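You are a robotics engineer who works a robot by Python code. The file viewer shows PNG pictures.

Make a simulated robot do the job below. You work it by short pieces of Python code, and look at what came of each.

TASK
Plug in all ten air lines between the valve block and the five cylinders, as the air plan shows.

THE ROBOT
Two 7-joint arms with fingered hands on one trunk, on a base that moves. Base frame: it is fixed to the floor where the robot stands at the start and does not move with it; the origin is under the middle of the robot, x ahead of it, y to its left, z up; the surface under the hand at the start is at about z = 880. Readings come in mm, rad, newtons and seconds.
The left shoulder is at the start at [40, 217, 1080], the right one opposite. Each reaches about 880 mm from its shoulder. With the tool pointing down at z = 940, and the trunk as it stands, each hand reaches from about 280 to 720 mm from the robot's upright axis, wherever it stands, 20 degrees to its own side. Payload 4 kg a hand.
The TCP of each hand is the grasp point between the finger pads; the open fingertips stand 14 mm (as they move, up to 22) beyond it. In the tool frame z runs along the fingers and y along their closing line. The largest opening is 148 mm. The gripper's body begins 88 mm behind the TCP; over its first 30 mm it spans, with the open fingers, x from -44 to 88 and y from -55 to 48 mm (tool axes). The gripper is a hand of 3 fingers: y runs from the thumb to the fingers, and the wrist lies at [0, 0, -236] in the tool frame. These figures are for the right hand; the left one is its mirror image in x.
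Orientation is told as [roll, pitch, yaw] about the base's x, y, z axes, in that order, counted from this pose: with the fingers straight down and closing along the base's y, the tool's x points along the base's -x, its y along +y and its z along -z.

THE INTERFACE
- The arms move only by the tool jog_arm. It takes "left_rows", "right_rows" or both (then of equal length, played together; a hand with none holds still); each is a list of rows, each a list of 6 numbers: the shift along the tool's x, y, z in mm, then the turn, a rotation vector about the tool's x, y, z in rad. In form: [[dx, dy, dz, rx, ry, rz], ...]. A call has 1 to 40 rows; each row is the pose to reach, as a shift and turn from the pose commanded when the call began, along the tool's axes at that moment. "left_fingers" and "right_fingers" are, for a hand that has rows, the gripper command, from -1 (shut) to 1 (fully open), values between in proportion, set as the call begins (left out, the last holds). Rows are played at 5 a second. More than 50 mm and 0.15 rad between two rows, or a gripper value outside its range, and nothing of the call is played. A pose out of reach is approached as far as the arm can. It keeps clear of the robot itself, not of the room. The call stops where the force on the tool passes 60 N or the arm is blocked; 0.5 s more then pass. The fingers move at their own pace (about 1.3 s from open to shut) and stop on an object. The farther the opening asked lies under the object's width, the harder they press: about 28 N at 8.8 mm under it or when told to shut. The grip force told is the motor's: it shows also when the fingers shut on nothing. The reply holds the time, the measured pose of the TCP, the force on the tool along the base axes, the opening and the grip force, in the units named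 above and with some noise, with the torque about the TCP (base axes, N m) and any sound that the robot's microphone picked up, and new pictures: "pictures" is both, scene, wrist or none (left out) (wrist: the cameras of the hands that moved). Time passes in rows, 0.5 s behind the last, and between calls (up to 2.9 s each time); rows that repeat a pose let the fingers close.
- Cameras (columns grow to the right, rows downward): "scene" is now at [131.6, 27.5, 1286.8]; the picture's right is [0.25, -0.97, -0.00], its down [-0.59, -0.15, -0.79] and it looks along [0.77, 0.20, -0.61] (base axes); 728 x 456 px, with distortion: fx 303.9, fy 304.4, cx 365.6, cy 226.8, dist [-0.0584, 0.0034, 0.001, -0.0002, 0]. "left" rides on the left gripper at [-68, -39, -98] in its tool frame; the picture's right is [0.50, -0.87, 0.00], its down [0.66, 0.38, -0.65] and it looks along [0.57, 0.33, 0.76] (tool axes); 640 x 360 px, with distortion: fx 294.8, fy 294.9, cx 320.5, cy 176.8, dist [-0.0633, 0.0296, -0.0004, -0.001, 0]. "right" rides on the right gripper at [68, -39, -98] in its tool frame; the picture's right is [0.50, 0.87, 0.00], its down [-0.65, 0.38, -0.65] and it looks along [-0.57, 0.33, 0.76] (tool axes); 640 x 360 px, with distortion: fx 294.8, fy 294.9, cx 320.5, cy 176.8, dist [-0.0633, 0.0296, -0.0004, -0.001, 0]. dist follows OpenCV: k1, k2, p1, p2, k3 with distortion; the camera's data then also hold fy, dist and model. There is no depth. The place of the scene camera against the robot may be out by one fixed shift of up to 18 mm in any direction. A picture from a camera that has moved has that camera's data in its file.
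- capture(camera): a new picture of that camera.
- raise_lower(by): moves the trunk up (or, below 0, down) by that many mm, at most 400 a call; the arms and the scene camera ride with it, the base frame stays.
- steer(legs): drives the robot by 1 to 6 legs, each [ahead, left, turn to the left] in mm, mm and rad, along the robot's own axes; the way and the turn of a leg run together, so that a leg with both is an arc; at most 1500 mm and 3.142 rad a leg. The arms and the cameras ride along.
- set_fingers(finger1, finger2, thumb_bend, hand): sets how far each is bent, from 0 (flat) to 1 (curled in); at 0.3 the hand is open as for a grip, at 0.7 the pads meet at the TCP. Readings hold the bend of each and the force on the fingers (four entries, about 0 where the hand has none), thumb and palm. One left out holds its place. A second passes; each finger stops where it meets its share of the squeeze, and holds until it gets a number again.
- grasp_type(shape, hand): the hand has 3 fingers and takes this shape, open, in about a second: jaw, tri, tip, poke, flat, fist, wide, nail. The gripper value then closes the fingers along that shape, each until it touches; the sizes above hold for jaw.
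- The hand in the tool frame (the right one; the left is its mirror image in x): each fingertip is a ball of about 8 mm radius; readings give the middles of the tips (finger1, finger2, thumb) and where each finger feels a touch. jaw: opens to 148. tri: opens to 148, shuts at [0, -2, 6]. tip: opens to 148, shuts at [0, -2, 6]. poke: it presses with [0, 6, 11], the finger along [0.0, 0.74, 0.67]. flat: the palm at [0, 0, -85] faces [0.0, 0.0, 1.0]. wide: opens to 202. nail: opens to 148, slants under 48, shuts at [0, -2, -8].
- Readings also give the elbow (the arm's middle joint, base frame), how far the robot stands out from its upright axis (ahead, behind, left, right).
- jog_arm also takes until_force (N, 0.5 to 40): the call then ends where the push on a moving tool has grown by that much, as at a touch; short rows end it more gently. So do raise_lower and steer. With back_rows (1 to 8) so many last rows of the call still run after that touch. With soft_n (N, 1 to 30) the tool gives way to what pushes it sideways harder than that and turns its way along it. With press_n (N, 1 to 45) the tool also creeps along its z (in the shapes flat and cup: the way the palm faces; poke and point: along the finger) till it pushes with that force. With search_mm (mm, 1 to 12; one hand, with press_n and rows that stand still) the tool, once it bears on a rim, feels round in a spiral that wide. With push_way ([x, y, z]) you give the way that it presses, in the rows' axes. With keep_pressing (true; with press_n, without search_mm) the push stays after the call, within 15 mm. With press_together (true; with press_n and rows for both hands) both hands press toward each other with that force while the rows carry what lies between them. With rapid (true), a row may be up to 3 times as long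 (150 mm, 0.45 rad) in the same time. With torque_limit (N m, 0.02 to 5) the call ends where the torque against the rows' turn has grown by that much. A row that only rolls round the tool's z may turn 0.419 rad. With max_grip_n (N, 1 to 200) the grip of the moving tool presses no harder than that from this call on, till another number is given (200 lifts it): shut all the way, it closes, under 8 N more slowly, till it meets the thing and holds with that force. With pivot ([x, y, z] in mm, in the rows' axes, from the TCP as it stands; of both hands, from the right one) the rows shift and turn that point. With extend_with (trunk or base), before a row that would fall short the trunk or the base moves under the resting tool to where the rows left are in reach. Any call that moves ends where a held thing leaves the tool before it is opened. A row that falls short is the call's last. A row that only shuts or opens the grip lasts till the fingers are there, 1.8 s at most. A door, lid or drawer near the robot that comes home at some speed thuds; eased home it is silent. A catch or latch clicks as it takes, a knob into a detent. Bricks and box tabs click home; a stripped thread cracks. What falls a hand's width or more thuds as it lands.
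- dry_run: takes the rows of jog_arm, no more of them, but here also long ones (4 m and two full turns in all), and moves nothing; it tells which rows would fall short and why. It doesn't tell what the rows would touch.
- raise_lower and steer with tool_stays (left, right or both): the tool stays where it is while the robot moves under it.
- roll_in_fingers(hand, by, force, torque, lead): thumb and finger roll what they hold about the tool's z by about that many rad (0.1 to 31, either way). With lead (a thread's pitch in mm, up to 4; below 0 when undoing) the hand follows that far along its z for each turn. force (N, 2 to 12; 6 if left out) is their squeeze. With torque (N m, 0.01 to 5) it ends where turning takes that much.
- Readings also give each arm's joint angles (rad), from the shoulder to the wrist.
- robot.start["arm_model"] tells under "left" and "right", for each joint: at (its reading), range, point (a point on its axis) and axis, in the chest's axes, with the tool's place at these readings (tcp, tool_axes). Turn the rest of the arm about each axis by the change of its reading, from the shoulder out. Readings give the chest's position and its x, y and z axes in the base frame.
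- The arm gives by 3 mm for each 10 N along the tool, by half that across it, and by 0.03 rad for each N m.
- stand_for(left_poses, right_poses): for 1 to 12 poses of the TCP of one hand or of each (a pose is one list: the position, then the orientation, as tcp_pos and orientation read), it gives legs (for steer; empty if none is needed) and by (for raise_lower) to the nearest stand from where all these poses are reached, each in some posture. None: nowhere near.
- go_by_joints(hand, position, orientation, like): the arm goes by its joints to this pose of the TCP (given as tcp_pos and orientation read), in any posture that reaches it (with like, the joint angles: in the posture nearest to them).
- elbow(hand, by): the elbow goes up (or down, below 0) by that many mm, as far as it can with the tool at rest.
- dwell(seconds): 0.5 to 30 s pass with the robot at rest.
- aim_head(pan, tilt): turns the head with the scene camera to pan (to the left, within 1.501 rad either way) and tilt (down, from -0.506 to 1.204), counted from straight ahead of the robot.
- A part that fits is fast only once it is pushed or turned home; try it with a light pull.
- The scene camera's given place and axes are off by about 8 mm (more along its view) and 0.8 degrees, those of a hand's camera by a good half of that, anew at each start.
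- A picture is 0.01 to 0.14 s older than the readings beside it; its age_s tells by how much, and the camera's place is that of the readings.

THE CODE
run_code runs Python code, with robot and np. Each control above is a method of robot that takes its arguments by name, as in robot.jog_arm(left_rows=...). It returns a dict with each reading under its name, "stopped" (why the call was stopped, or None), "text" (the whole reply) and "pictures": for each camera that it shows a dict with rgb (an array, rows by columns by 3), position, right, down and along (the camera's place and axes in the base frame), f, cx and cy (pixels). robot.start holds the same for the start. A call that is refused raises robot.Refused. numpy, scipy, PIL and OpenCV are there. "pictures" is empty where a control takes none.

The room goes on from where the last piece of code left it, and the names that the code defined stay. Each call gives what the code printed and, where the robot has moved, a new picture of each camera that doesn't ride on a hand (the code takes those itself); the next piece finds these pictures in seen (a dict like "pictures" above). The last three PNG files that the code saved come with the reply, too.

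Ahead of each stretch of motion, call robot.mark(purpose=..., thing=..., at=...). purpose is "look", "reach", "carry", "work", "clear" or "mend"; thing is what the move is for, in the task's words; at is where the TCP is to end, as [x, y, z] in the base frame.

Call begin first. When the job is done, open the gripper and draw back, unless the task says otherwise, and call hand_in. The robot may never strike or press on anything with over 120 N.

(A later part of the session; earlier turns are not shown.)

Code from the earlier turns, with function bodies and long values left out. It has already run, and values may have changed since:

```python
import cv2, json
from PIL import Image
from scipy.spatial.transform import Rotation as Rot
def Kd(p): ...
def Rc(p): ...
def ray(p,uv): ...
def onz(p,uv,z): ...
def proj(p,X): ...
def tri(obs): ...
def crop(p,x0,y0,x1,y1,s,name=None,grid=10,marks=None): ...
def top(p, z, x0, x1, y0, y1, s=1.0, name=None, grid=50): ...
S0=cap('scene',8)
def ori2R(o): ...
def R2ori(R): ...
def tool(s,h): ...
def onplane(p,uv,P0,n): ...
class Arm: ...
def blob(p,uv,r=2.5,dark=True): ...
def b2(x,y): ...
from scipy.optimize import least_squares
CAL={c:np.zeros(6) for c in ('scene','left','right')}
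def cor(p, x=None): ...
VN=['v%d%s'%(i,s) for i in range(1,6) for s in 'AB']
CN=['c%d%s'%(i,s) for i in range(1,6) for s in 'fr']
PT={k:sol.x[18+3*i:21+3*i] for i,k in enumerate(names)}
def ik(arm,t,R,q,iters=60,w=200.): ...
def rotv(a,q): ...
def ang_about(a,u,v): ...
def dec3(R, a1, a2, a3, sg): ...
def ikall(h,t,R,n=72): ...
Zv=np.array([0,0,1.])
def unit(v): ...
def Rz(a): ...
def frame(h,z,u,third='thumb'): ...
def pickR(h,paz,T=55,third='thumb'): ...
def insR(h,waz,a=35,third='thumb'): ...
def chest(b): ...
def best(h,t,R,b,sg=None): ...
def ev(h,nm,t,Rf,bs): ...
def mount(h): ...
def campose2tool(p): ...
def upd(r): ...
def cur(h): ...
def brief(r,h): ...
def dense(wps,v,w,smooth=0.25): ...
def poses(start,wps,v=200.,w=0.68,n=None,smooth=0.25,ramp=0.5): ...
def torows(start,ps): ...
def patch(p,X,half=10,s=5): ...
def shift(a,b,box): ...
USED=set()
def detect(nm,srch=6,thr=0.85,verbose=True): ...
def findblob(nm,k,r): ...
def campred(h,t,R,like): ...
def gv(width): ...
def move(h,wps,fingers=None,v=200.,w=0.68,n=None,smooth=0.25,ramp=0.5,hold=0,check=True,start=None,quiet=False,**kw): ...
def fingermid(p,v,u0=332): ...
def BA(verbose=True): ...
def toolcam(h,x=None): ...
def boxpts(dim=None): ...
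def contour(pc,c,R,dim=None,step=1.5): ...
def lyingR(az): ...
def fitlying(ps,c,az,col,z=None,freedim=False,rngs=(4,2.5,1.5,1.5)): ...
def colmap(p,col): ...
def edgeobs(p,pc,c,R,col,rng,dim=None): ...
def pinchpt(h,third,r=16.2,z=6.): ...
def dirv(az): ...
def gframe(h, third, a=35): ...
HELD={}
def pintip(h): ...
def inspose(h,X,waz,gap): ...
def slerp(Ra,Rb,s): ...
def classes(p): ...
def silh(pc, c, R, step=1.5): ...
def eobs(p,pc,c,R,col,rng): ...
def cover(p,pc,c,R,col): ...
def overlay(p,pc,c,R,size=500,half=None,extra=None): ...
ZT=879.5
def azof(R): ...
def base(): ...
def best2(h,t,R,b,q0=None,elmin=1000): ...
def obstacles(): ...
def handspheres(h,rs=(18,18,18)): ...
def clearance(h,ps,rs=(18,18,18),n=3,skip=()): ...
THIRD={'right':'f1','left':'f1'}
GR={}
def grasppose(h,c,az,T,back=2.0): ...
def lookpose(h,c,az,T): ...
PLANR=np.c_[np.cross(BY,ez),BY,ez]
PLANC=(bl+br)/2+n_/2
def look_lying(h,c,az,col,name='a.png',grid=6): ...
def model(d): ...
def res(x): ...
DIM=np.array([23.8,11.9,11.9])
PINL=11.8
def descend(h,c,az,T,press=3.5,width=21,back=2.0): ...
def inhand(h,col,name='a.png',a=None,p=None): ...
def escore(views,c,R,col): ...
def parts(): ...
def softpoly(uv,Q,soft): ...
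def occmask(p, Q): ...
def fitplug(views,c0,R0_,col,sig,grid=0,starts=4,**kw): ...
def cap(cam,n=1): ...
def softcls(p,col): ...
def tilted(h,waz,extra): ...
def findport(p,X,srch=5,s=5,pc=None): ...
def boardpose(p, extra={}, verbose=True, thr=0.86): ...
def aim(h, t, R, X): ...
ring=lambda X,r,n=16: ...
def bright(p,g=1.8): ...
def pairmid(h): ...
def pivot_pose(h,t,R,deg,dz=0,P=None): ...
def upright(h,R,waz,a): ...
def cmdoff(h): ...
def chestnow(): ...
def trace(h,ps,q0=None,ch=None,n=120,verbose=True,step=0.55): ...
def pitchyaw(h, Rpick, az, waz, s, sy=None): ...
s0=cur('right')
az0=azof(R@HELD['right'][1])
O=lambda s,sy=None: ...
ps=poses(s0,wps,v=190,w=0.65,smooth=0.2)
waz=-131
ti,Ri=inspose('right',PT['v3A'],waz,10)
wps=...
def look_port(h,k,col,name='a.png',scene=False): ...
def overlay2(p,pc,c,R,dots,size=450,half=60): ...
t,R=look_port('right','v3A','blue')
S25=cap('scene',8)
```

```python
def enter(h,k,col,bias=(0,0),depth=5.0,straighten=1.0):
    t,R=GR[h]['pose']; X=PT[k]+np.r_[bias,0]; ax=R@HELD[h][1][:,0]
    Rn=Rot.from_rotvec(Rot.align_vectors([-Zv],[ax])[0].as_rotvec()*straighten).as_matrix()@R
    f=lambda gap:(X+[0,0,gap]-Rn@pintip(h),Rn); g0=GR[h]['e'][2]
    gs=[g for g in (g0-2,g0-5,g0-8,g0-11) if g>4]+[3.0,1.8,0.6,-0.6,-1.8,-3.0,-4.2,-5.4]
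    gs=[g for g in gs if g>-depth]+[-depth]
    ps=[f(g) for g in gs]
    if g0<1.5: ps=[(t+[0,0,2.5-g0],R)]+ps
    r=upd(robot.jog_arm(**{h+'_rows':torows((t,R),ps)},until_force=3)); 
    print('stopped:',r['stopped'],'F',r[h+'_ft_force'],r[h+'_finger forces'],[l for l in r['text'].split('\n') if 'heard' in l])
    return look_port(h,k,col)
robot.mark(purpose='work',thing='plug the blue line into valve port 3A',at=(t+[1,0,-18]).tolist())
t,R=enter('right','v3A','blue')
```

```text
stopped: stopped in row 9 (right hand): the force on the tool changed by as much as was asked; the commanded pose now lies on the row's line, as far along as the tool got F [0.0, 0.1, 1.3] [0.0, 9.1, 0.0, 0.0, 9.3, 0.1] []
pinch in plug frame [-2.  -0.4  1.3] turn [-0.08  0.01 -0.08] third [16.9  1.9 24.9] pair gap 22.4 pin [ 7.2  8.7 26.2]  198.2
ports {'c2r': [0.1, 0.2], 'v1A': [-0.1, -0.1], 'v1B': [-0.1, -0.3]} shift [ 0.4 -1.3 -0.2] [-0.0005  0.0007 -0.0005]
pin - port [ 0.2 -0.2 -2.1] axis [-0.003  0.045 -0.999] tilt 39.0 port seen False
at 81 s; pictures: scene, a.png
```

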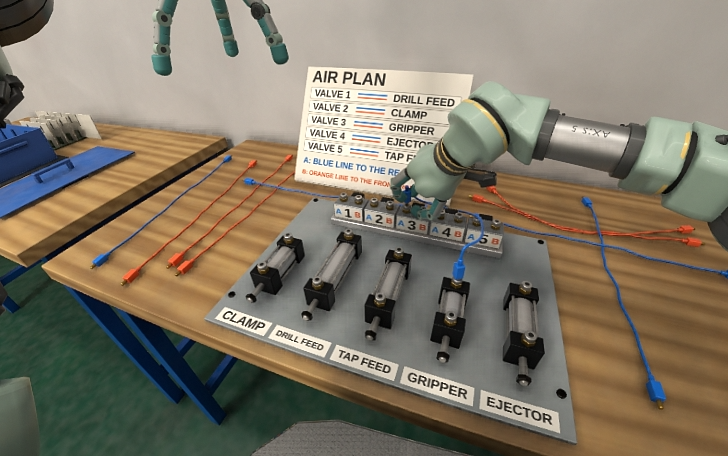

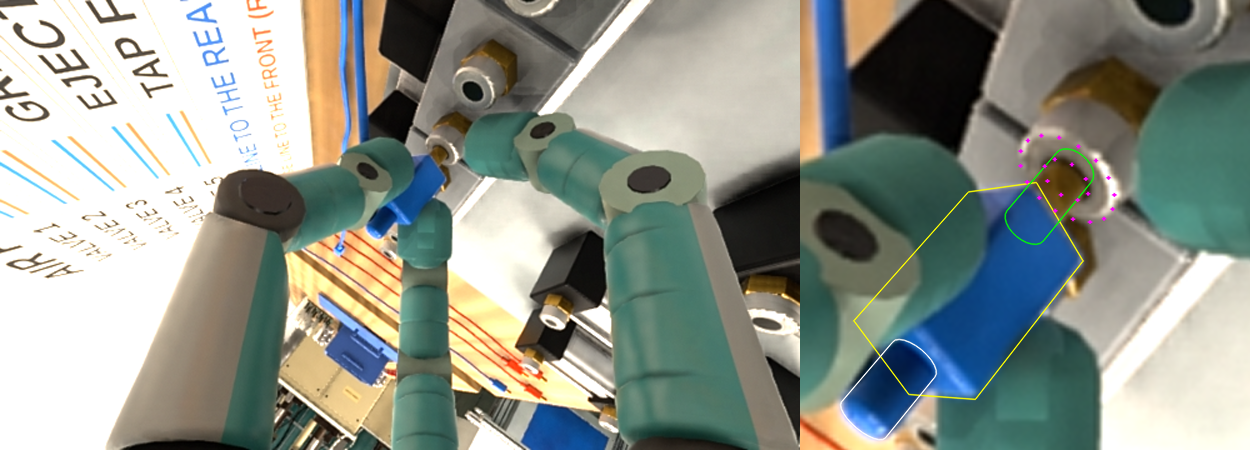

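```python
_classes=classes
def classes(p):
    if 'cls2' in p: return p['cls2']
    c=dict(_classes(p)); n,lab,stt,_=cv2.connectedComponentsWithStats(cv2.morphologyEx(c['fing'].astype(np.uint8),cv2.MORPH_OPEN,np.ones((3,3),np.uint8)))
    big=np.isin(lab,[i for i in range(1,n) if stt[i,4]>400]); c['fing']=cv2.dilate(big.astype(np.uint8),np.ones((3,3),np.uint8))>0
    dark=p['rgbf'].sum(2)<70; c['blue']=c['blue']&~dark
    p['cls2']=c; return c
p=GR['right']['ph']; p.pop('valid'); t,R=boardpose(p); print((t+R@pintip('right')-PT['v3A']).round(1))
S26=cap('scene',8)
Image.fromarray(np.hstack([crop(bright(p),325,95,385,155,10),crop(S26,390,180,430,220,15)])).save('a.png')
```

```text
ports {'c2r': [0.1, 0.1], 'v1A': [-0.1, -0.2], 'v3B': [-0.0, -0.0]} shift [ 0.4 -1.3 -0.2] [-0.0003  0.0004 -0.0003]
[ 0.2 -0.1 -2.1]
at 81 s; pictures: a.png
```

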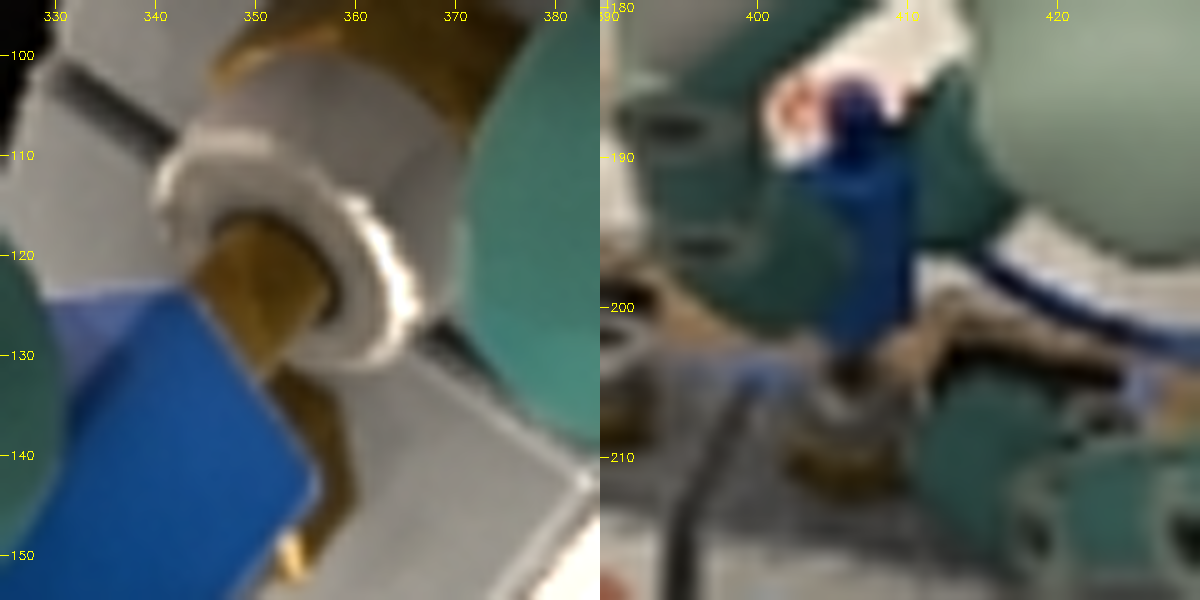

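```python
def standup(h,k,col,tilt=14,yaw=0,depth=5.5,extra=2.5,look=True):
    t,R=GR[h]['pose']; e=GR[h]['e']; dz=-(depth+e[2]+extra); P=pairmid(h); Pw=t+R@P
    c,Rh=HELD[h]; Rw=R@Rh; waz=np.degrees(np.arctan2(Rw[1,2],Rw[0,2])); Rn=insR(h,waz+yaw,tilt,THIRD[h])
    off=Rh.T@(P-c); Pe=np.r_[PT[k][:2]+(dirv(waz+yaw)*off[2])[:2],Pw[2]+dz]
    n1=max(int(np.ceil(-dz/2.2)),1); ang=Rot.from_matrix(Rn@R.T).magnitude(); n2=int(np.ceil(ang/0.085))+1
    ps=[]
    for i in range(1,n1+1): ps.append((Pw+(Pe-Pw)*[0.5*i/n1,0.5*i/n1,0.85*i/n1]-R@P,R))
    for s in (1-np.cos(np.pi*np.arange(1,n2+1)/n2))/2:
        Ri_=slerp(R,Rn,s); ps.append((Pw+(Pe-Pw)*[0.5+s/2,0.5+s/2,0.85+0.15*s]-Ri_@P,Ri_))
    rows=torows((t,R),ps); d=robot.dry_run(**{h+'_rows':rows})
    if not d['text'].startswith('every'): print(d['text']); raise RuntimeError
    r=upd(robot.jog_arm(**{h+'_rows':rows},until_force=10))
    print('stopped:',r['stopped'],'F',r[h+'_ft_force'],r[h+'_finger forces'],[l for l in r['text'].split('\n') if 'heard' in l])
    GR[h]['a']=tilt
    if look: return look_port(h,k,col)
t,R=standup('right','v3A','blue')
```

```text
stopped: None F [0.5, -1.9, 4.7] [0.0, 9.8, 0.0, 0.0, 10.7, 0.0] []
pinch in plug frame [-0.5 -0.2 -0.2] turn [-0.1  -0.12 -0.05] third [11.5 -0.9 29.3] pair gap 23.0 pin [ 1.9  3.6 27.9]  149.5
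ports {'c2r': [-0.2, 0.2], 'v1A': [0.1, -0.1], 'v1B': [0.1, -0.0], 'v2A': [0.1, -0.1], 'v3B': [-0.1, -0.0]} shift [ 0.   0.4 -0.6] [-0.0005  0.0009  0.0002]
pin - port [-0.5 -1.8 -3.5] axis [-0.101 -0.057 -0.993] tilt 15.0 port seen False
at 83 s; pictures: scene, a.png
```

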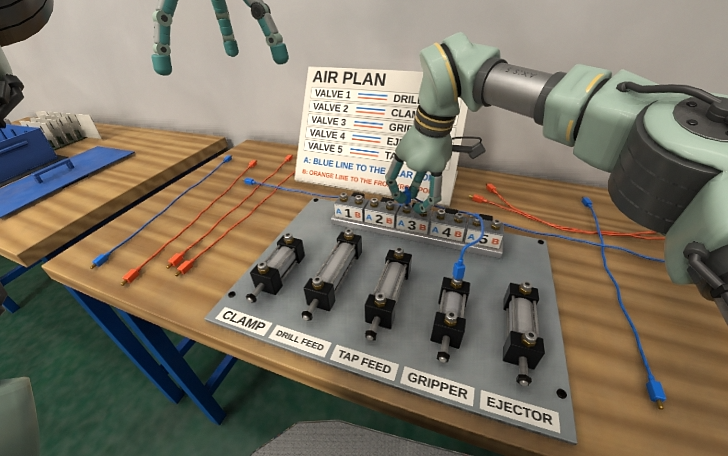

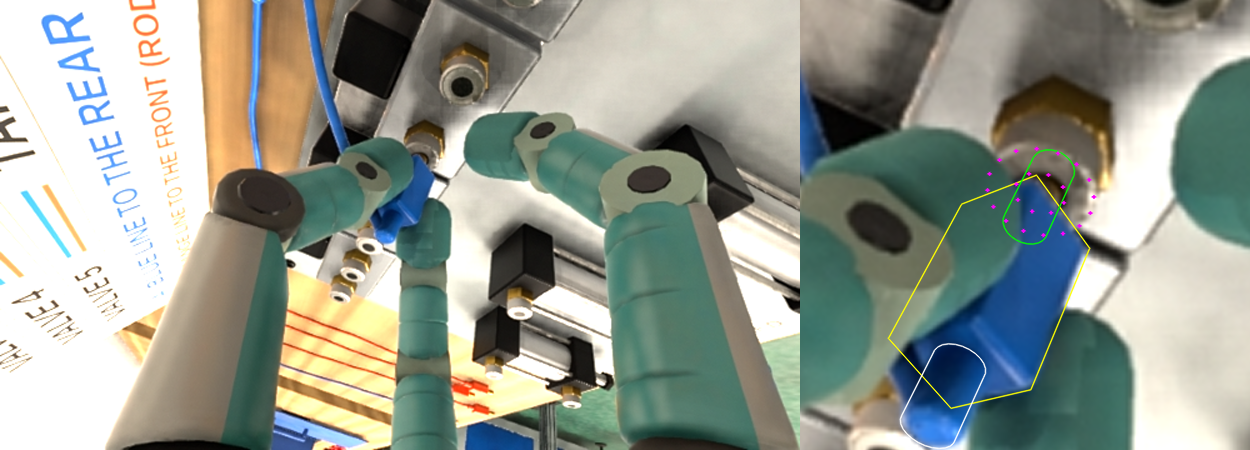

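```python
def heard(r): return [l for l in r['text'].split('\n') if 'heard' in l]
def home(h,k,col,force=17,n=9):
    t,R=GR[h]['pose']; c,Rh=HELD[h]; P=pairmid(h); off=Rh.T@(P-c); A=t+R@(c+Rh[:,0]*off[0])
    d=np.r_[(PT[k]-A)[:2],0]; d=d*min(1,2.5/max(np.linalg.norm(d),1e-6))
    rows=torows((t,R),[(t+d*min((i+1)/2,1),R) for i in range(n)])
    r=upd(robot.jog_arm(**{h+'_rows':rows,h+'_fingers':-1},press_n=force,push_way=(R.T@-Zv).round(4).tolist()))
    print('shift',d.round(1),'stopped:',r['stopped'],'t',r['clock'],'F',r[h+'_ft_force'],r[h+'_finger forces'],heard(r)); return r
r=home('right','v3A','blue'); t,R=look_port('right','v3A','blue')
```

```text
shift [-2.   0.4  0. ] stopped: None t 85.2 F [2.0, -4.6, 16.2] [24.4, 31.6, 0.1, 0.0, 39.2, 0.0] []
pinch in plug frame [15.8 -0.9 -0.8] turn [0.04 0.11 0.07] third [17.2  4.5 12.4] pair gap 19.7 pin [-3.8 -0.6 12.7]  202.8
ports {'c1r': [0.2, -0.0], 'c2r': [-0.2, 0.5], 'c3r': [-0.1, -0.0], 'v1A': [0.0, -0.2], 'v1B': [0.1, -0.0], 'v2A': [0.0, -0.1]} shift [ 0.3  0.6 -0.6] [-0.0005  0.0013 -0.0002]
pin - port [-0.6 -1.2 -2.4] axis [ 0.139  0.041 -0.989] tilt 15.0 port seen False
at 85 s; pictures: scene, a.png
```

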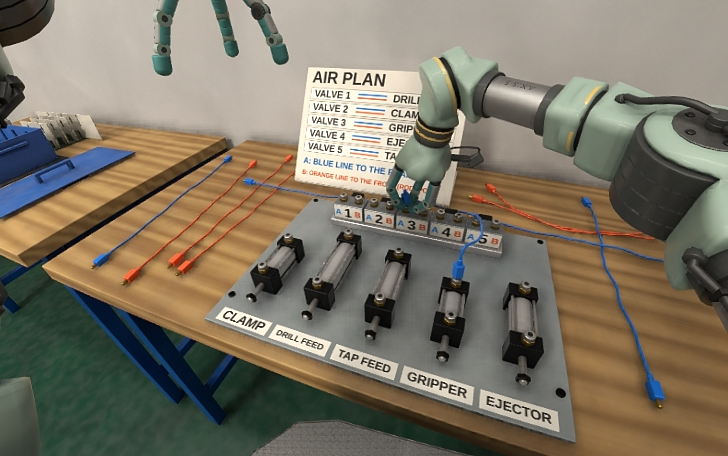

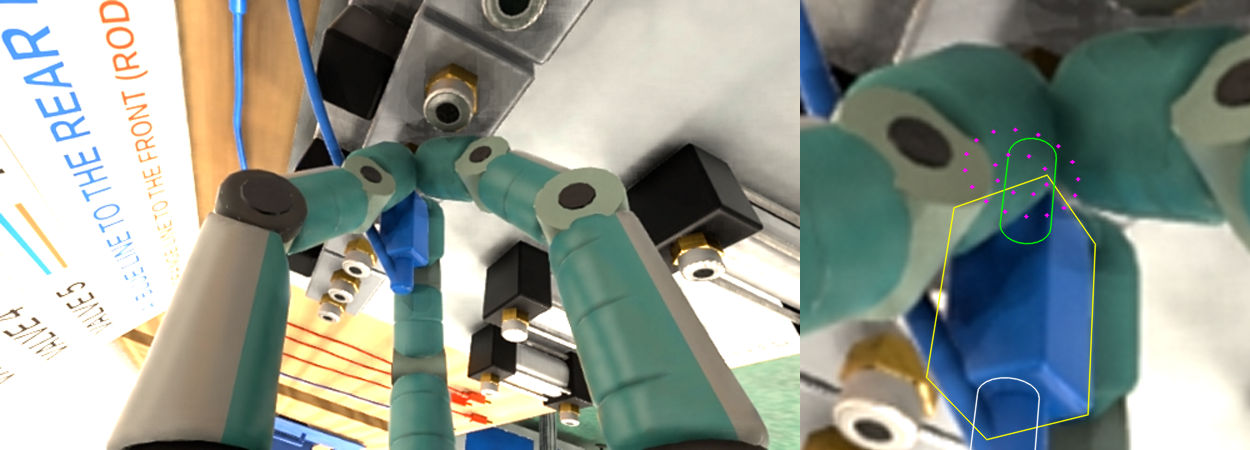

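```python
brief(r,'right'); print('tips - port',(t+np.array(r['right_fingertips'])@R.T-PT['v3A']).round(1)); print('touch - port',(t+np.array(r['right_touch'])@R.T-PT['v3A']).round(1)); print('cmd off',cmdoff('right').round(1))
p=GR['right']['ph']; S27=cap('scene',10)
Image.fromarray(np.hstack([crop(bright(p),280,110,380,250,6),crop(S27,380,172,436,228,15)])).save('a.png')
```

```text
stopped: None | t 85.2 | chest [123.3, 100.6, 1077.2]
tcp_pos [744.9, 167.8, 961.0]; orientation [-0.136, -0.224, 1.376]; ft_force [2.0, -4.6, 16.2]; wrist_torque [0.1, 0.09, 0.04]; grip_width 7.1; gripper_force 27.8; bend [0.7, 0.68, 0.69]; finger forces [24.4, 31.6, 0.1, 0.0, 39.2, 0.0]; fingertips [[8.0, 2.0, 4.2], [-12.5, 7.2, 4.7], [0.3, -7.8, 5.4]]; joint angles [1.852, -0.012, -1.745, 0.941, -1.745, 1.592, 0.675]; elbow [511.1, -82.7, 1175.1]
  * left_mean force: [0.11, 0.22, 0.01]
  * right_mean force: [1.76, -3.03, 8.03]
  * right_touch: [[4.4, 3.1, 11.5], [-11.6, 6.0, 11.2], [-1.5, -5.6, 6.8]]
  * right joints allow a turn about the tool's z of: [2.443, -3.665]
tips - port [[ -6.8 -13.4   2.8]
 [ -7.8   7.4   6.2]
 [  4.4  -8.    4.6]]
touch - port [[-5.8 -8.4 -3.6]
 [-5.6  7.5 -0.1]
 [ 2.9 -5.6  3.4]]
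cmd off [-1.2  2.2 -9.3]
at 85 s; pictures: scene, a.png
```

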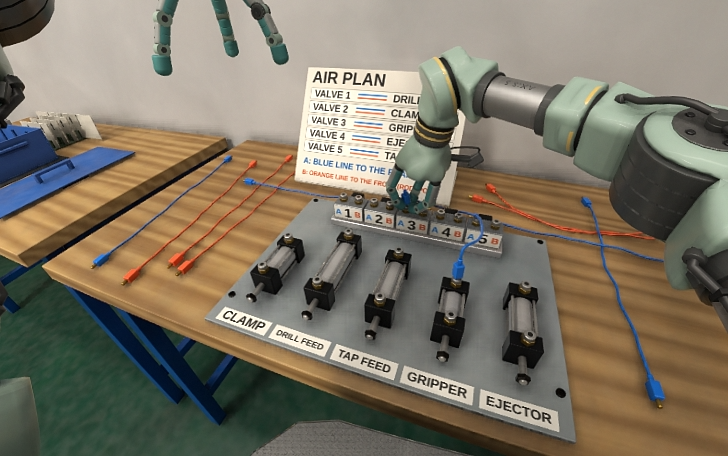

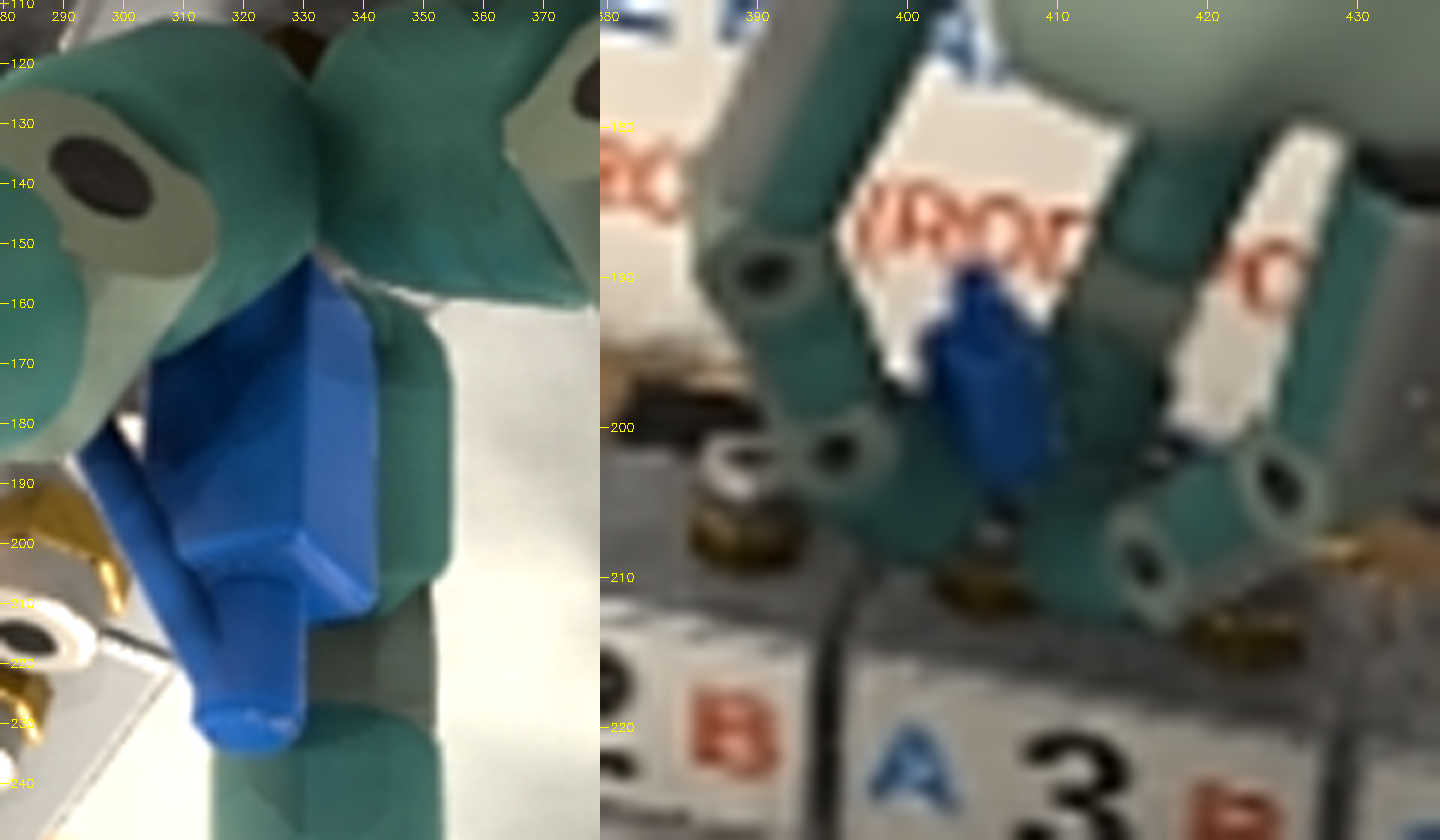

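```python
Rw=R@HELD['right'][1]; waz=-129
Rn=insR('right',waz,8,'f1'); tn=PT['v3A']+[0,0,27.5]-1.0*dirv(waz)-Rn@pinchpt('right','f1',13.5)
robot.mark(purpose='mend',thing='blue air line plug, half in valve port 3A',at=tn.tolist())
r=upd(robot.jog_arm(right_rows=torows((t,R),[(t+[0.6,-1,4.5],R),(t+[1.2,-2,9.5],R)]))); print(r['right_ft_force'])
t,R=cur('right'); co=cmdoff('right'); print(co)
ps=[(t,R),(t+[0,0,1],R)]+poses((t+[0,0,1],R),[(tn,Rn)],n=4)
r=upd(robot.jog_arm(right_rows=torows((t+[0,0,-1.5],R),ps),right_fingers=gv(25)))
p=cap('right',3); t,R=boardpose(p); print('pinch - port',(t+R@pinchpt('right','f1',13.5)-PT['v3A']).round(1))
def standing(p,h,k,col,waz,depth=4):
    # plug standing in port k, seen by the hand camera
    t,R=boardpose(p,verbose=False); w=dirv(waz); Rw=np.c_[-Zv,np.cross(w,-Zv),w]; cw=PT[k]+[0,0,PINL+DIM[0]/2-depth]
    c,Rh,info=fitplug([(p,toolcam(h))],R.T@(cw-t),R.T@Rw,col,[4,2,2,.2,.15,.15]); HELD[h]=(c,Rh)
    e=t+R@pintip(h)-PT[k]; print('pin - port',e.round(1),'axis',(R@Rh[:,0]).round(2),'face az',np.degrees(np.arctan2((R@Rh)[1,2],(R@Rh)[0,2])).round(),info['rms'])
    GR[h].update(pose=(t,R),e=e,ph=p); return overlay2(bright(p,1.3),toolcam(h),c,Rh,(ring(PT[k],7)-t)@R,600,70)
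Image.fromarray(standing(p,'right','v3A','blue',waz)).save('a.png')
```

```text
[1.2, -2.5, 0.2]
[ 0.09153309  0.03545524 -0.29422035]
ports {'c1f': [-0.1, -0.1], 'c2r': [0.0, 0.1], 'v1A': [-0.0, -0.0], 'v1B': [-0.0, -0.0], 'v2A': [0.2, 0.1], 'v2B': [0.7, -0.1], 'v3B': [-0.5, -0.1]} shift [ 0.6  0.2 -1. ] [-0.0002 -0.0001  0.0005]
pinch - port [ 0.6  0.  27.7]
pin - port [ 0.1 -2.5  0.5] axis [ 0.03  0.01 -1.  ] face az -133.0 201.8
at 88 s; pictures: scene, a.png
```

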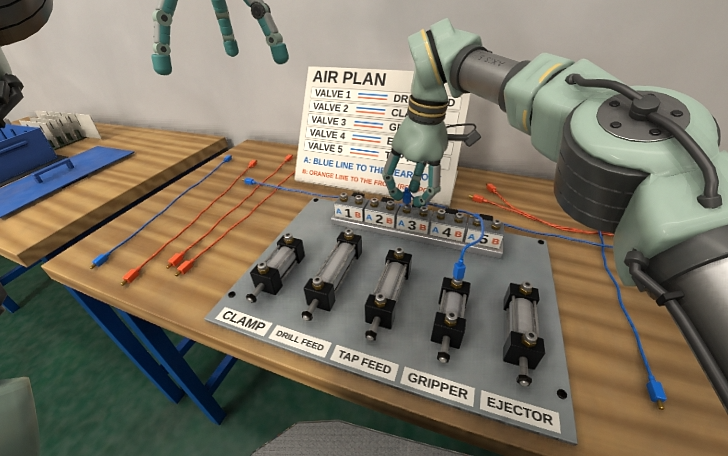

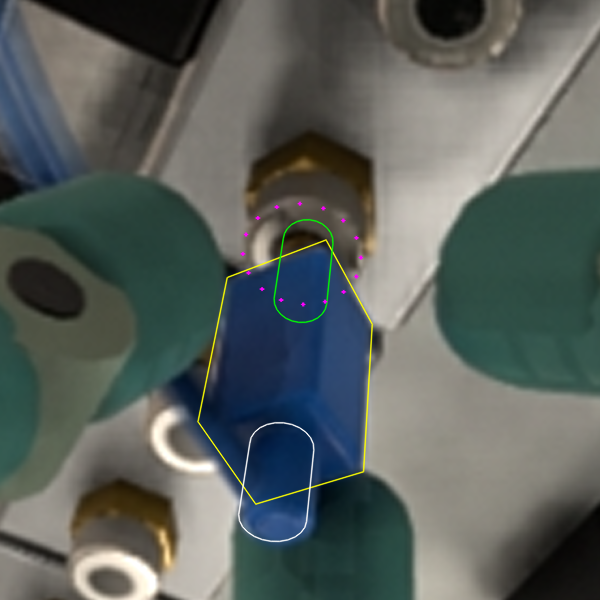

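```python
r=upd(robot.jog_arm(right_rows=[[0]*6]*6,right_fingers=-1)); brief(r,'right')
GR['right']['a']=8
t,R=look_port('right','v3A','blue')
```

```text
stopped: None | t 90.8 | chest [125.9, 100.5, 1077.6]
tcp_pos [747.2, 168.8, 985.1]; orientation [-0.071, -0.117, 1.413]; ft_force [2.2, -1.1, 0.4]; wrist_torque [0.0, -0.07, -0.06]; grip_width 2.6; gripper_force 27.9; bend [0.72, 0.65, 0.7]; finger forces [22.5, 21.5, 0.0, 0.1, 22.5, 0.0]; fingertips [[3.3, 0.9, 5.0], [-12.6, 11.6, 6.0], [0.8, -8.0, 5.9]]; joint angles [1.895, -0.176, -1.834, 0.593, -1.698, 1.841, 0.328]; elbow [498.4, -25.6, 1182.8]
  * left_mean force: [-0.08, 0.28, -0.01]
  * right_mean force: [1.09, -0.44, 0.3]
  * right_touch: [[-0.1, -0.2, 5.2], [-10.9, 6.2, 4.9], [-2.3, -4.0, 7.0]]
  * right joints allow a turn about the tool's z of: [2.618, -3.316]
pinch in plug frame [-4.3 -0.2  0. ] turn [-0.02  0.02 -0.04] third [-4.5  5.   7.7] pair gap 23.7 pin [-3.4  4.2 33.7]  66.0
ports {'c1f': [-0.3, -0.0], 'c2r': [0.1, 0.1], 'c3r': [-0.0, 0.0], 'v1A': [-0.0, -0.0], 'v1B': [0.0, 0.0], 'v2A': [0.2, 0.0], 'v3B': [-0.1, -0.2]} shift [ 0.9 -1.5 -1. ] [-0.0002 -0.0002 -0.0005]
pin - port [-3.6  1.9 -1.2] axis [-0.016  0.035 -0.999] tilt 8.0 port seen False
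at 91 s; pictures: scene, a.png
```

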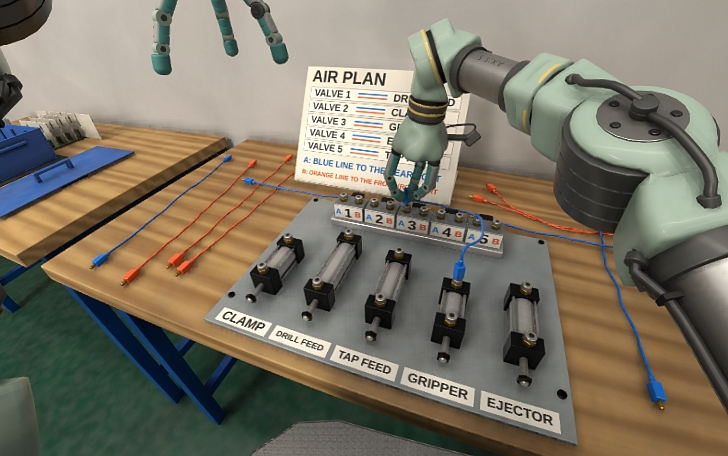

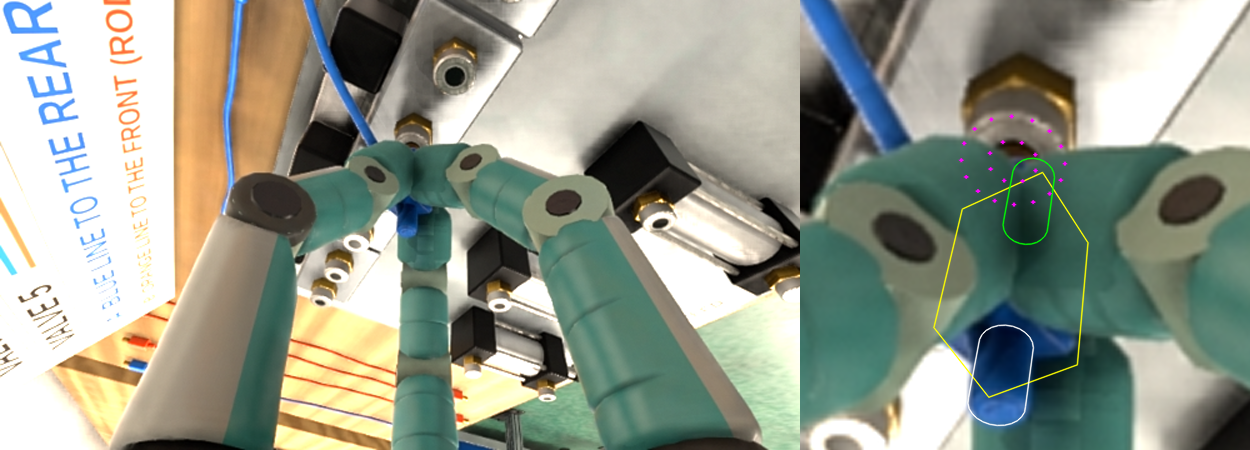

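```python
def push(h,d,force=17,n=7):
    t,R=cur(h); d=np.array(d,float)
    rows=torows((t,R),[(t+d*min((i+1)/2,1),R) for i in range(n)])
    r=upd(robot.jog_arm(**{h+'_rows':rows},press_n=force,push_way=(R.T@-Zv).round(4).tolist()))
    print('stopped:',r['stopped'],'t',r['clock'],'dz',round(r[h+'_tcp_pos'][2]-t[2],1),'F',r[h+'_ft_force'],r[h+'_finger forces'],heard(r)); return r
robot.mark(purpose='work',thing='push the blue plug home in valve port 3A',at=(t+[2,-1,-8]).tolist())
r=push('right',[2.3,-1.2,0]); t,R=look_port('right','v3A','blue')
```

```text
stopped: None t 92.6 dz -9.4 F [2.1, -3.4, 11.1] [27.6, 21.0, 0.0, 0.1, 32.4, 0.0] ['heard: snap']
pinch in plug frame [-2.1 -0.3  3.6] turn [-0.04  0.12 -0.06] third [-3.2  4.6  8.1] pair gap 23.2 pin [-6.2  2.8 30.6]  78.8
ports {'c2r': [-0.0, 0.2], 'c3r': [-0.0, -0.0], 'v1A': [-0.0, -0.0], 'v1B': [-0.1, -0.1], 'v2A': [0.3, -0.0], 'v3B': [-0.1, 0.0]} shift [ 0.2  0.6 -0.2] [-0.      0.0007 -0.0003]
pin - port [ 0.6  1.4 -7. ] axis [ 0.028  0.13  -0.991] tilt 8.0 port seen False
at 93 s; pictures: scene, a.png
```

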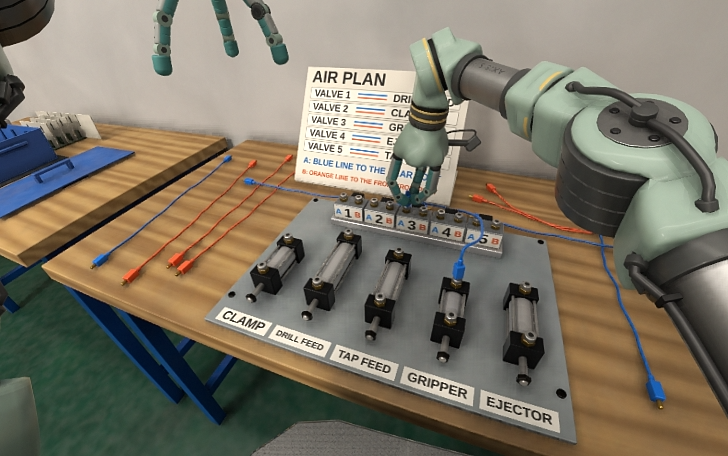

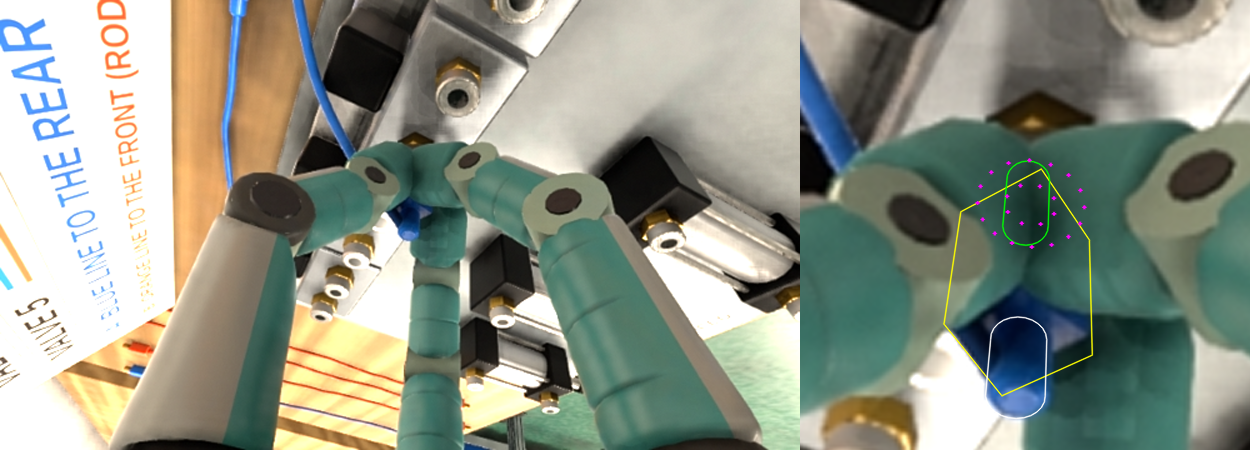

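```python
def pulltest(h,n=8,force=5):
    t,R=cur(h)
    r=upd(robot.jog_arm(**{h+'_rows':[[0]*6]*n},press_n=force,push_way=(R.T@Zv).round(4).tolist()))
    print('pull: stopped',r['stopped'],'dz',round(r[h+'_tcp_pos'][2]-t[2],1),'F',r[h+'_ft_force'],r[h+'_finger forces'],heard(r)); return r
r=pulltest('right'); USED.add('v3A')
c,Rl,info=fitplug([(S0,cor(S0))],np.r_[760,-445,ZT+6],lyingR(-93),'blue',[6,6,.3,.02,.02,.3]); print(c.round(1),azof(Rl).round(1),info)
for b in [base(),(121,0,0,0),(121,-50,0,0),(140,-100,0,0)]:
    print(b); 
    for T in (45,53): print('  L6r',T,best2('right',*grasppose('right',c,-93,T),b))
    print('  L8n',best2('right',*grasppose('right',np.r_[494,-196,0],177,55),b))
    print('  L8f',best2('right',*grasppose('right',np.r_[968,-240,0],-8,55),b))
    print('  4A',best2('right',PT['v4A']+[0,0,30],insR('right',-131,8,'f1'),b))
    print('  c3r',best2('right',PT['c3r']+[0,0,30],insR('right',-131,38,'f1'),b))
    print('  c5r',best2('right',PT['c5r']+[0,0,30],insR('right',-110,38,'f1'),b))
```

```text
pull: stopped stopped in row 8 (right hand): the held thing left the tool; the commanded pose is now the measured one dz 14.7 F [0.1, -0.6, -0.3] [0.0, 0.0, 0.1, 0.0, 0.0, 0.1] ['heard: pop']
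[ 760.7 -448.1  885.5] -103.6 {'x': [3.08, 0.91, 0.03, 0.0, -0.0, -0.19], 'n': '', 'rms': 62.3}
(121.0, 99.9, -0.002, -2.5)
  L6r 45  [+1] 0.59 [1.3, 0.3, -0.1, 0.6, 1.8, 2.1, -1.6] E[500, -220, 1000] [-1] 0.41 [1.5, 0.0, 1.2, 0.6, -1.4, -1.5, 2.6] E[520, -150, 1050] D631
  L6r 53  [+1] 0.64 [1.3, 0.4, -0.7, 0.7, 2.2, 2.2, -1.4] E[490, -250, 1000] [-1] 0.37 [1.4, -0.0, 1.1, 0.7, -1.5, -1.5, 2.6] E[520, -130, 1020] D627
  L8n  [+1] 0.33 [1.8, 0.7, -2.2, 1.4, -1.7, 2.5, 0.6] E[460, -320, 1140] [-1] 0.15 [1.9, -0.2, 2.4, 1.4, -2.0, -2.2, -2.0] E[510, -50, 1180] D537
  L8f  [+1] 0.68 [1.6, 0.4, -1.9, 0.7, -2.1, 0.6, -1.5] E[500, -250, 1080] [-1] 0.68 [1.6, 0.4, -1.9, 0.7, 1.4, -0.6, 2.0] E[500, -250, 1080] D623
  4A  [+1] 0.43 [1.8, 0.0, -1.5, 0.9, -2.1, 2.0, 0.4] E[520, -100, 1160] [-1] 0.43 [1.8, 0.0, -1.5, 0.9, 2.4, -2.0, -1.5] E[520, -100, 1160] D611
  c3r  [+1] 0.57 [2.1, 0.3, -1.9, 1.9, -2.0, 0.9, 1.8] E[480, -200, 1240] [-1] 0.57 [2.1, 0.3, -1.9, 1.9, 1.6, -0.9, -0.9] E[480, -200, 1240] D417
  c5r  [+1] 0.47 [2.1, 0.9, -2.0, 2.0, -1.4, 0.9, 0.6] E[380, -390, 1180] [-1] 0.47 [2.1, 0.9, -2.0, 2.0, 2.2, -0.9, -2.1] E[380, -390, 1180] D394
(121, 0, 0, 0)
  L6r 45  [+1] 0.35 [1.7, 0.4, -2.1, 0.8, -2.5, 2.0, -0.8] E[500, -340, 1120] [-1] 0.53 [1.6, 0.5, -1.7, 0.8, 1.7, -2.3, -2.5] E[500, -360, 1080] D612
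  L6r 53  [+1] 0.29 [1.7, 0.4, -2.3, 0.8, -2.5, 2.0, -0.7] E[510, -320, 1120] [-1] 0.58 [1.6, 0.4, -1.9, 0.8, 1.8, -2.2, -2.4] E[510, -340, 1090] D612
  L8n  [+1] 0.49 [1.8, 0.5, -2.1, 1.4, -1.5, 2.4, 1.0] E[490, -380, 1130] [-1] 0.11 [1.5, 0.6, -1.7, 1.4, -2.7, -2.8, 0.1] E[480, -390, 1070] D529
  L8f  [+1] 0.54 [1.6, 0.3, -2.0, 0.8, -2.3, 0.7, -1.2] E[520, -300, 1090] [-1] 0.74 [1.5, 0.3, -1.6, 0.8, 1.0, -0.9, 2.2] E[510, -310, 1050] D616
  4A none D649
  c3r  [+1] 0.49 [1.8, 0.1, -1.5, 1.7, -2.3, 1.3, 1.6] E[520, -220, 1150] [-1] 0.49 [1.8, 0.1, -1.5, 1.7, 1.6, -1.3, -0.8] E[520, -220, 1150] D467
  c5r  [+1] 0.47 [2.1, 0.6, -2.0, 2.0, -1.5, 0.7, 0.9] E[430, -410, 1230] [-1] 0.47 [2.1, 0.6, -2.0, 2.0, 2.1, -0.7, -1.9] E[430, -410, 1230] D394
(121, -50, 0, 0)
  L6r 45  [+1] 0.37 [1.7, 0.3, -2.1, 0.9, -2.5, 2.1, -0.7] E[510, -370, 1130] [-1] 0.60 [1.7, 0.4, -2.0, 0.9, 2.0, -2.2, -2.4] E[510, -380, 1110] D609
  L6r 53  [+1] 0.27 [1.7, 0.3, -2.3, 0.9, -2.5, 2.1, -0.7] E[520, -340, 1120] [-1] 0.54 [1.7, 0.3, -2.0, 0.9, 2.0, -2.3, -2.3] E[520, -360, 1100] D611
  L8n  [+1] 0.54 [1.7, 0.4, -2.0, 1.4, -1.5, 2.3, 1.1] E[500, -400, 1120] [-1] 0.07 [1.9, 0.3, -2.4, 1.4, -2.8, -2.1, -0.7] E[500, -350, 1180] D533
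  L8f  [+1] 0.52 [1.6, 0.2, -2.0, 0.8, -2.3, 0.8, -1.1] E[520, -320, 1100] [-1] 0.65 [1.5, 0.2, -1.6, 0.8, 1.0, -1.0, 2.3] E[520, -330, 1060] D618
  4A none D674
  c3r  [+1] 0.36 [1.8, -0.0, -1.6, 1.6, -2.2, 1.3, 1.6] E[520, -220, 1150] [-1] 0.36 [1.8, -0.0, -1.6, 1.6, 1.6, -1.3, -0.8] E[520, -220, 1150] D498
  c5r  [+1] 0.51 [2.1, 0.5, -2.0, 2.0, -1.5, 0.7, 1.1] E[460, -420, 1240] [-1] 0.51 [2.1, 0.5, -2.0, 2.0, 2.0, -0.7, -1.7] E[460, -420, 1240] D403
(140, -100, 0, 0)
  L6r 45  [+1] 0.39 [1.8, 0.3, -2.2, 1.0, -2.5, 2.2, -0.6] E[530, -400, 1140] [-1] 0.55 [1.7, 0.3, -2.0, 1.0, 2.1, -2.3, -2.2] E[530, -420, 1120] D590
  L6r 53  [+1] 0.29 [1.8, 0.2, -2.2, 1.0, -2.6, 2.2, -0.6] E[540, -380, 1130] [-1] 0.46 [1.7, 0.3, -2.1, 1.0, 2.1, -2.4, -2.1] E[540, -390, 1110] D595
  L8n  [+1] 0.64 [1.7, 0.4, -1.9, 1.5, -1.4, 2.2, 1.3] E[530, -420, 1110] [-1] 0.09 [1.9, 0.2, -2.4, 1.5, -2.8, -1.9, -0.8] E[530, -370, 1190] D522
  L8f  [+1] 0.46 [1.7, 0.2, -2.1, 0.9, -2.4, 0.9, -1.0] E[540, -350, 1110] [-1] 0.60 [1.4, 0.2, -1.3, 0.9, 0.8, -1.2, 2.4] E[540, -360, 1020] D606
  4A none D686
  c3r  [+1] 0.22 [1.8, -0.2, -1.6, 1.5, -2.3, 1.3, 1.6] E[530, -220, 1150] [-1] 0.22 [1.8, -0.2, -1.6, 1.5, 1.6, -1.3, -0.8] E[530, -220, 1150] D519
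  c5r  [+1] 0.50 [2.2, 0.3, -2.1, 2.0, -1.6, 0.6, 1.3] E[480, -420, 1270] [-1] 0.50 [2.2, 0.3, -2.1, 2.0, 1.9, -0.6, -1.5] E[480, -420, 1270] D401
at 95 s; pictures: scene
```

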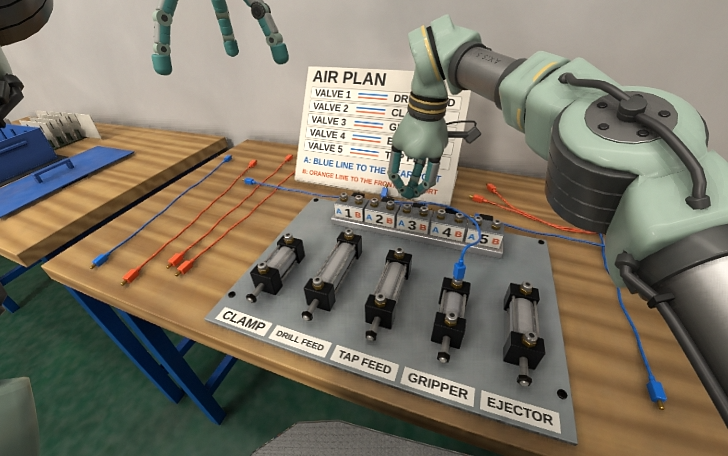

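```python
USED.discard('v3A')
S28=cap('scene',10); R28=cap('right',5)
crop(S28,350,160,500,270,7,'a.png',grid=20); crop(bright(R28,1.2),0,0,640,360,2,'b.png',grid=40);
```

```text
at 95 s; pictures: a.png, b.png
```

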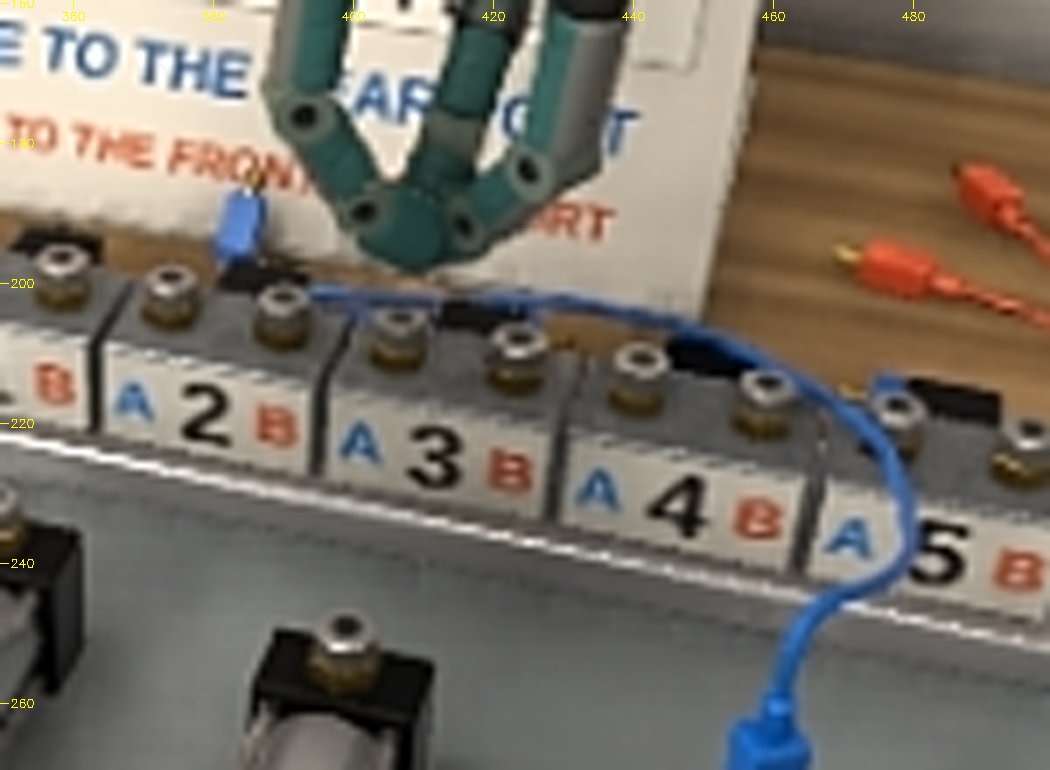

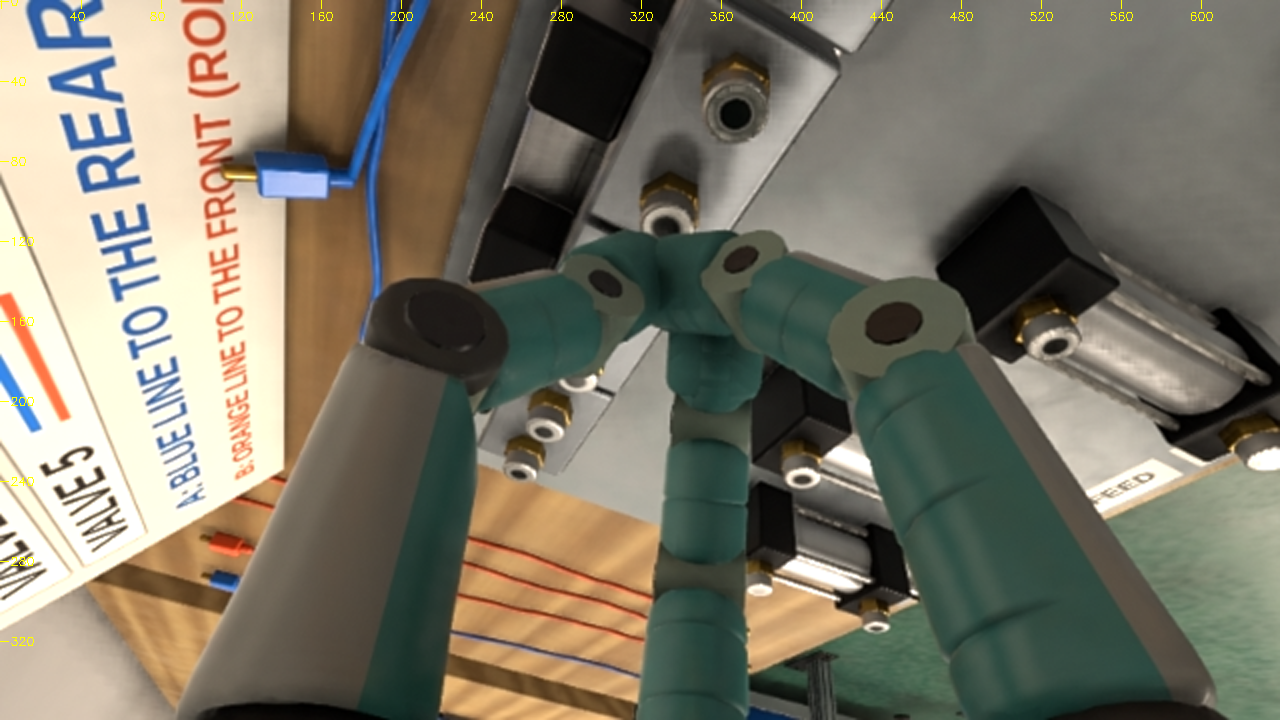

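```python
def boardcam(p):
    t,R=boardpose(p,verbose=False); tc=toolcam(p['cam']); q=dict(tc); q['position']=t+R@tc['position']
    for k in ('right','down','along'): q[k]=R@tc[k]
    return q
def scenecam(p):
    # scene camera pose refined on the ports in view
    ob={}
    for k in CN+VN:
        if k in USED: continue
        uv,sc,Xn=findport(p,PT[k],6)
        if uv is not None and sc>0.88: ob[k]=uv
    if len(ob)<3: return cor(p)
    X=np.array([PT[k] for k in ob]); U=np.array(list(ob.values()))
    sol=least_squares(lambda x:np.r_[((proj(cor(p,CAL['scene']+x),X)-U)/0.25).ravel(),x/np.array([1,1,1,.002,.002,.002])],np.zeros(6),loss='soft_l1',x_scale=[1,1,1,.002,.002,.002])
    return cor(p,CAL['scene']+sol.x)
pr=boardcam(R28); ps_=scenecam(S28)
Xp,e=tri([(pr,(111,86.5)),(ps_,(386.5,184))]); Xb,e2=tri([(pr,(175,89.5)),(ps_,(382.3,197.5))]); print(Xp.round(1),e,Xb.round(1),e2,np.linalg.norm(Xp-Xb))
ax=unit(Xp-Xb); yv=unit(np.cross(Zv,ax)); R0p=np.c_[ax,yv,np.cross(ax,yv)]
R28.pop('tips',None)
c,Rl,info=fitplug([(R28,pr),(S28,ps_)],Xp-ax*23.7,R0p,'blue',[4,4,4,.5,.2,.2]); print(c.round(1),Rl.round(2),info)
Image.fromarray(np.hstack([overlay(R28,pr,c,Rl,450,half=50),overlay(S28,ps_,c,Rl,450,half=20)])).save('a.png')
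print('plan distance of pin tip',((c+Rl[:,0]*23.7-PLANC)@PLANR).round(1))
```

```text
[896.1 244.5 908.7] [array([ 0.6, -0.7]), array([-0.1, -0.2])] [860.7 245.9 888.7] [array([-1.2,  1.6]), array([0.4, 0.5])] 40.68348329775929
[878.7 246.2 894.8] [[ 0.91  0.05 -0.4 ]
 [ 0.06  0.97  0.24]
 [ 0.4  -0.24  0.88]] {'x': [1.65, 1.06, -3.51, -0.22, 0.09, 0.1], 'n': '', 'rms': 235.1}
plan distance of pin tip [  -2.1  -47.7 -121.2]
at 95 s; pictures: a.png
```

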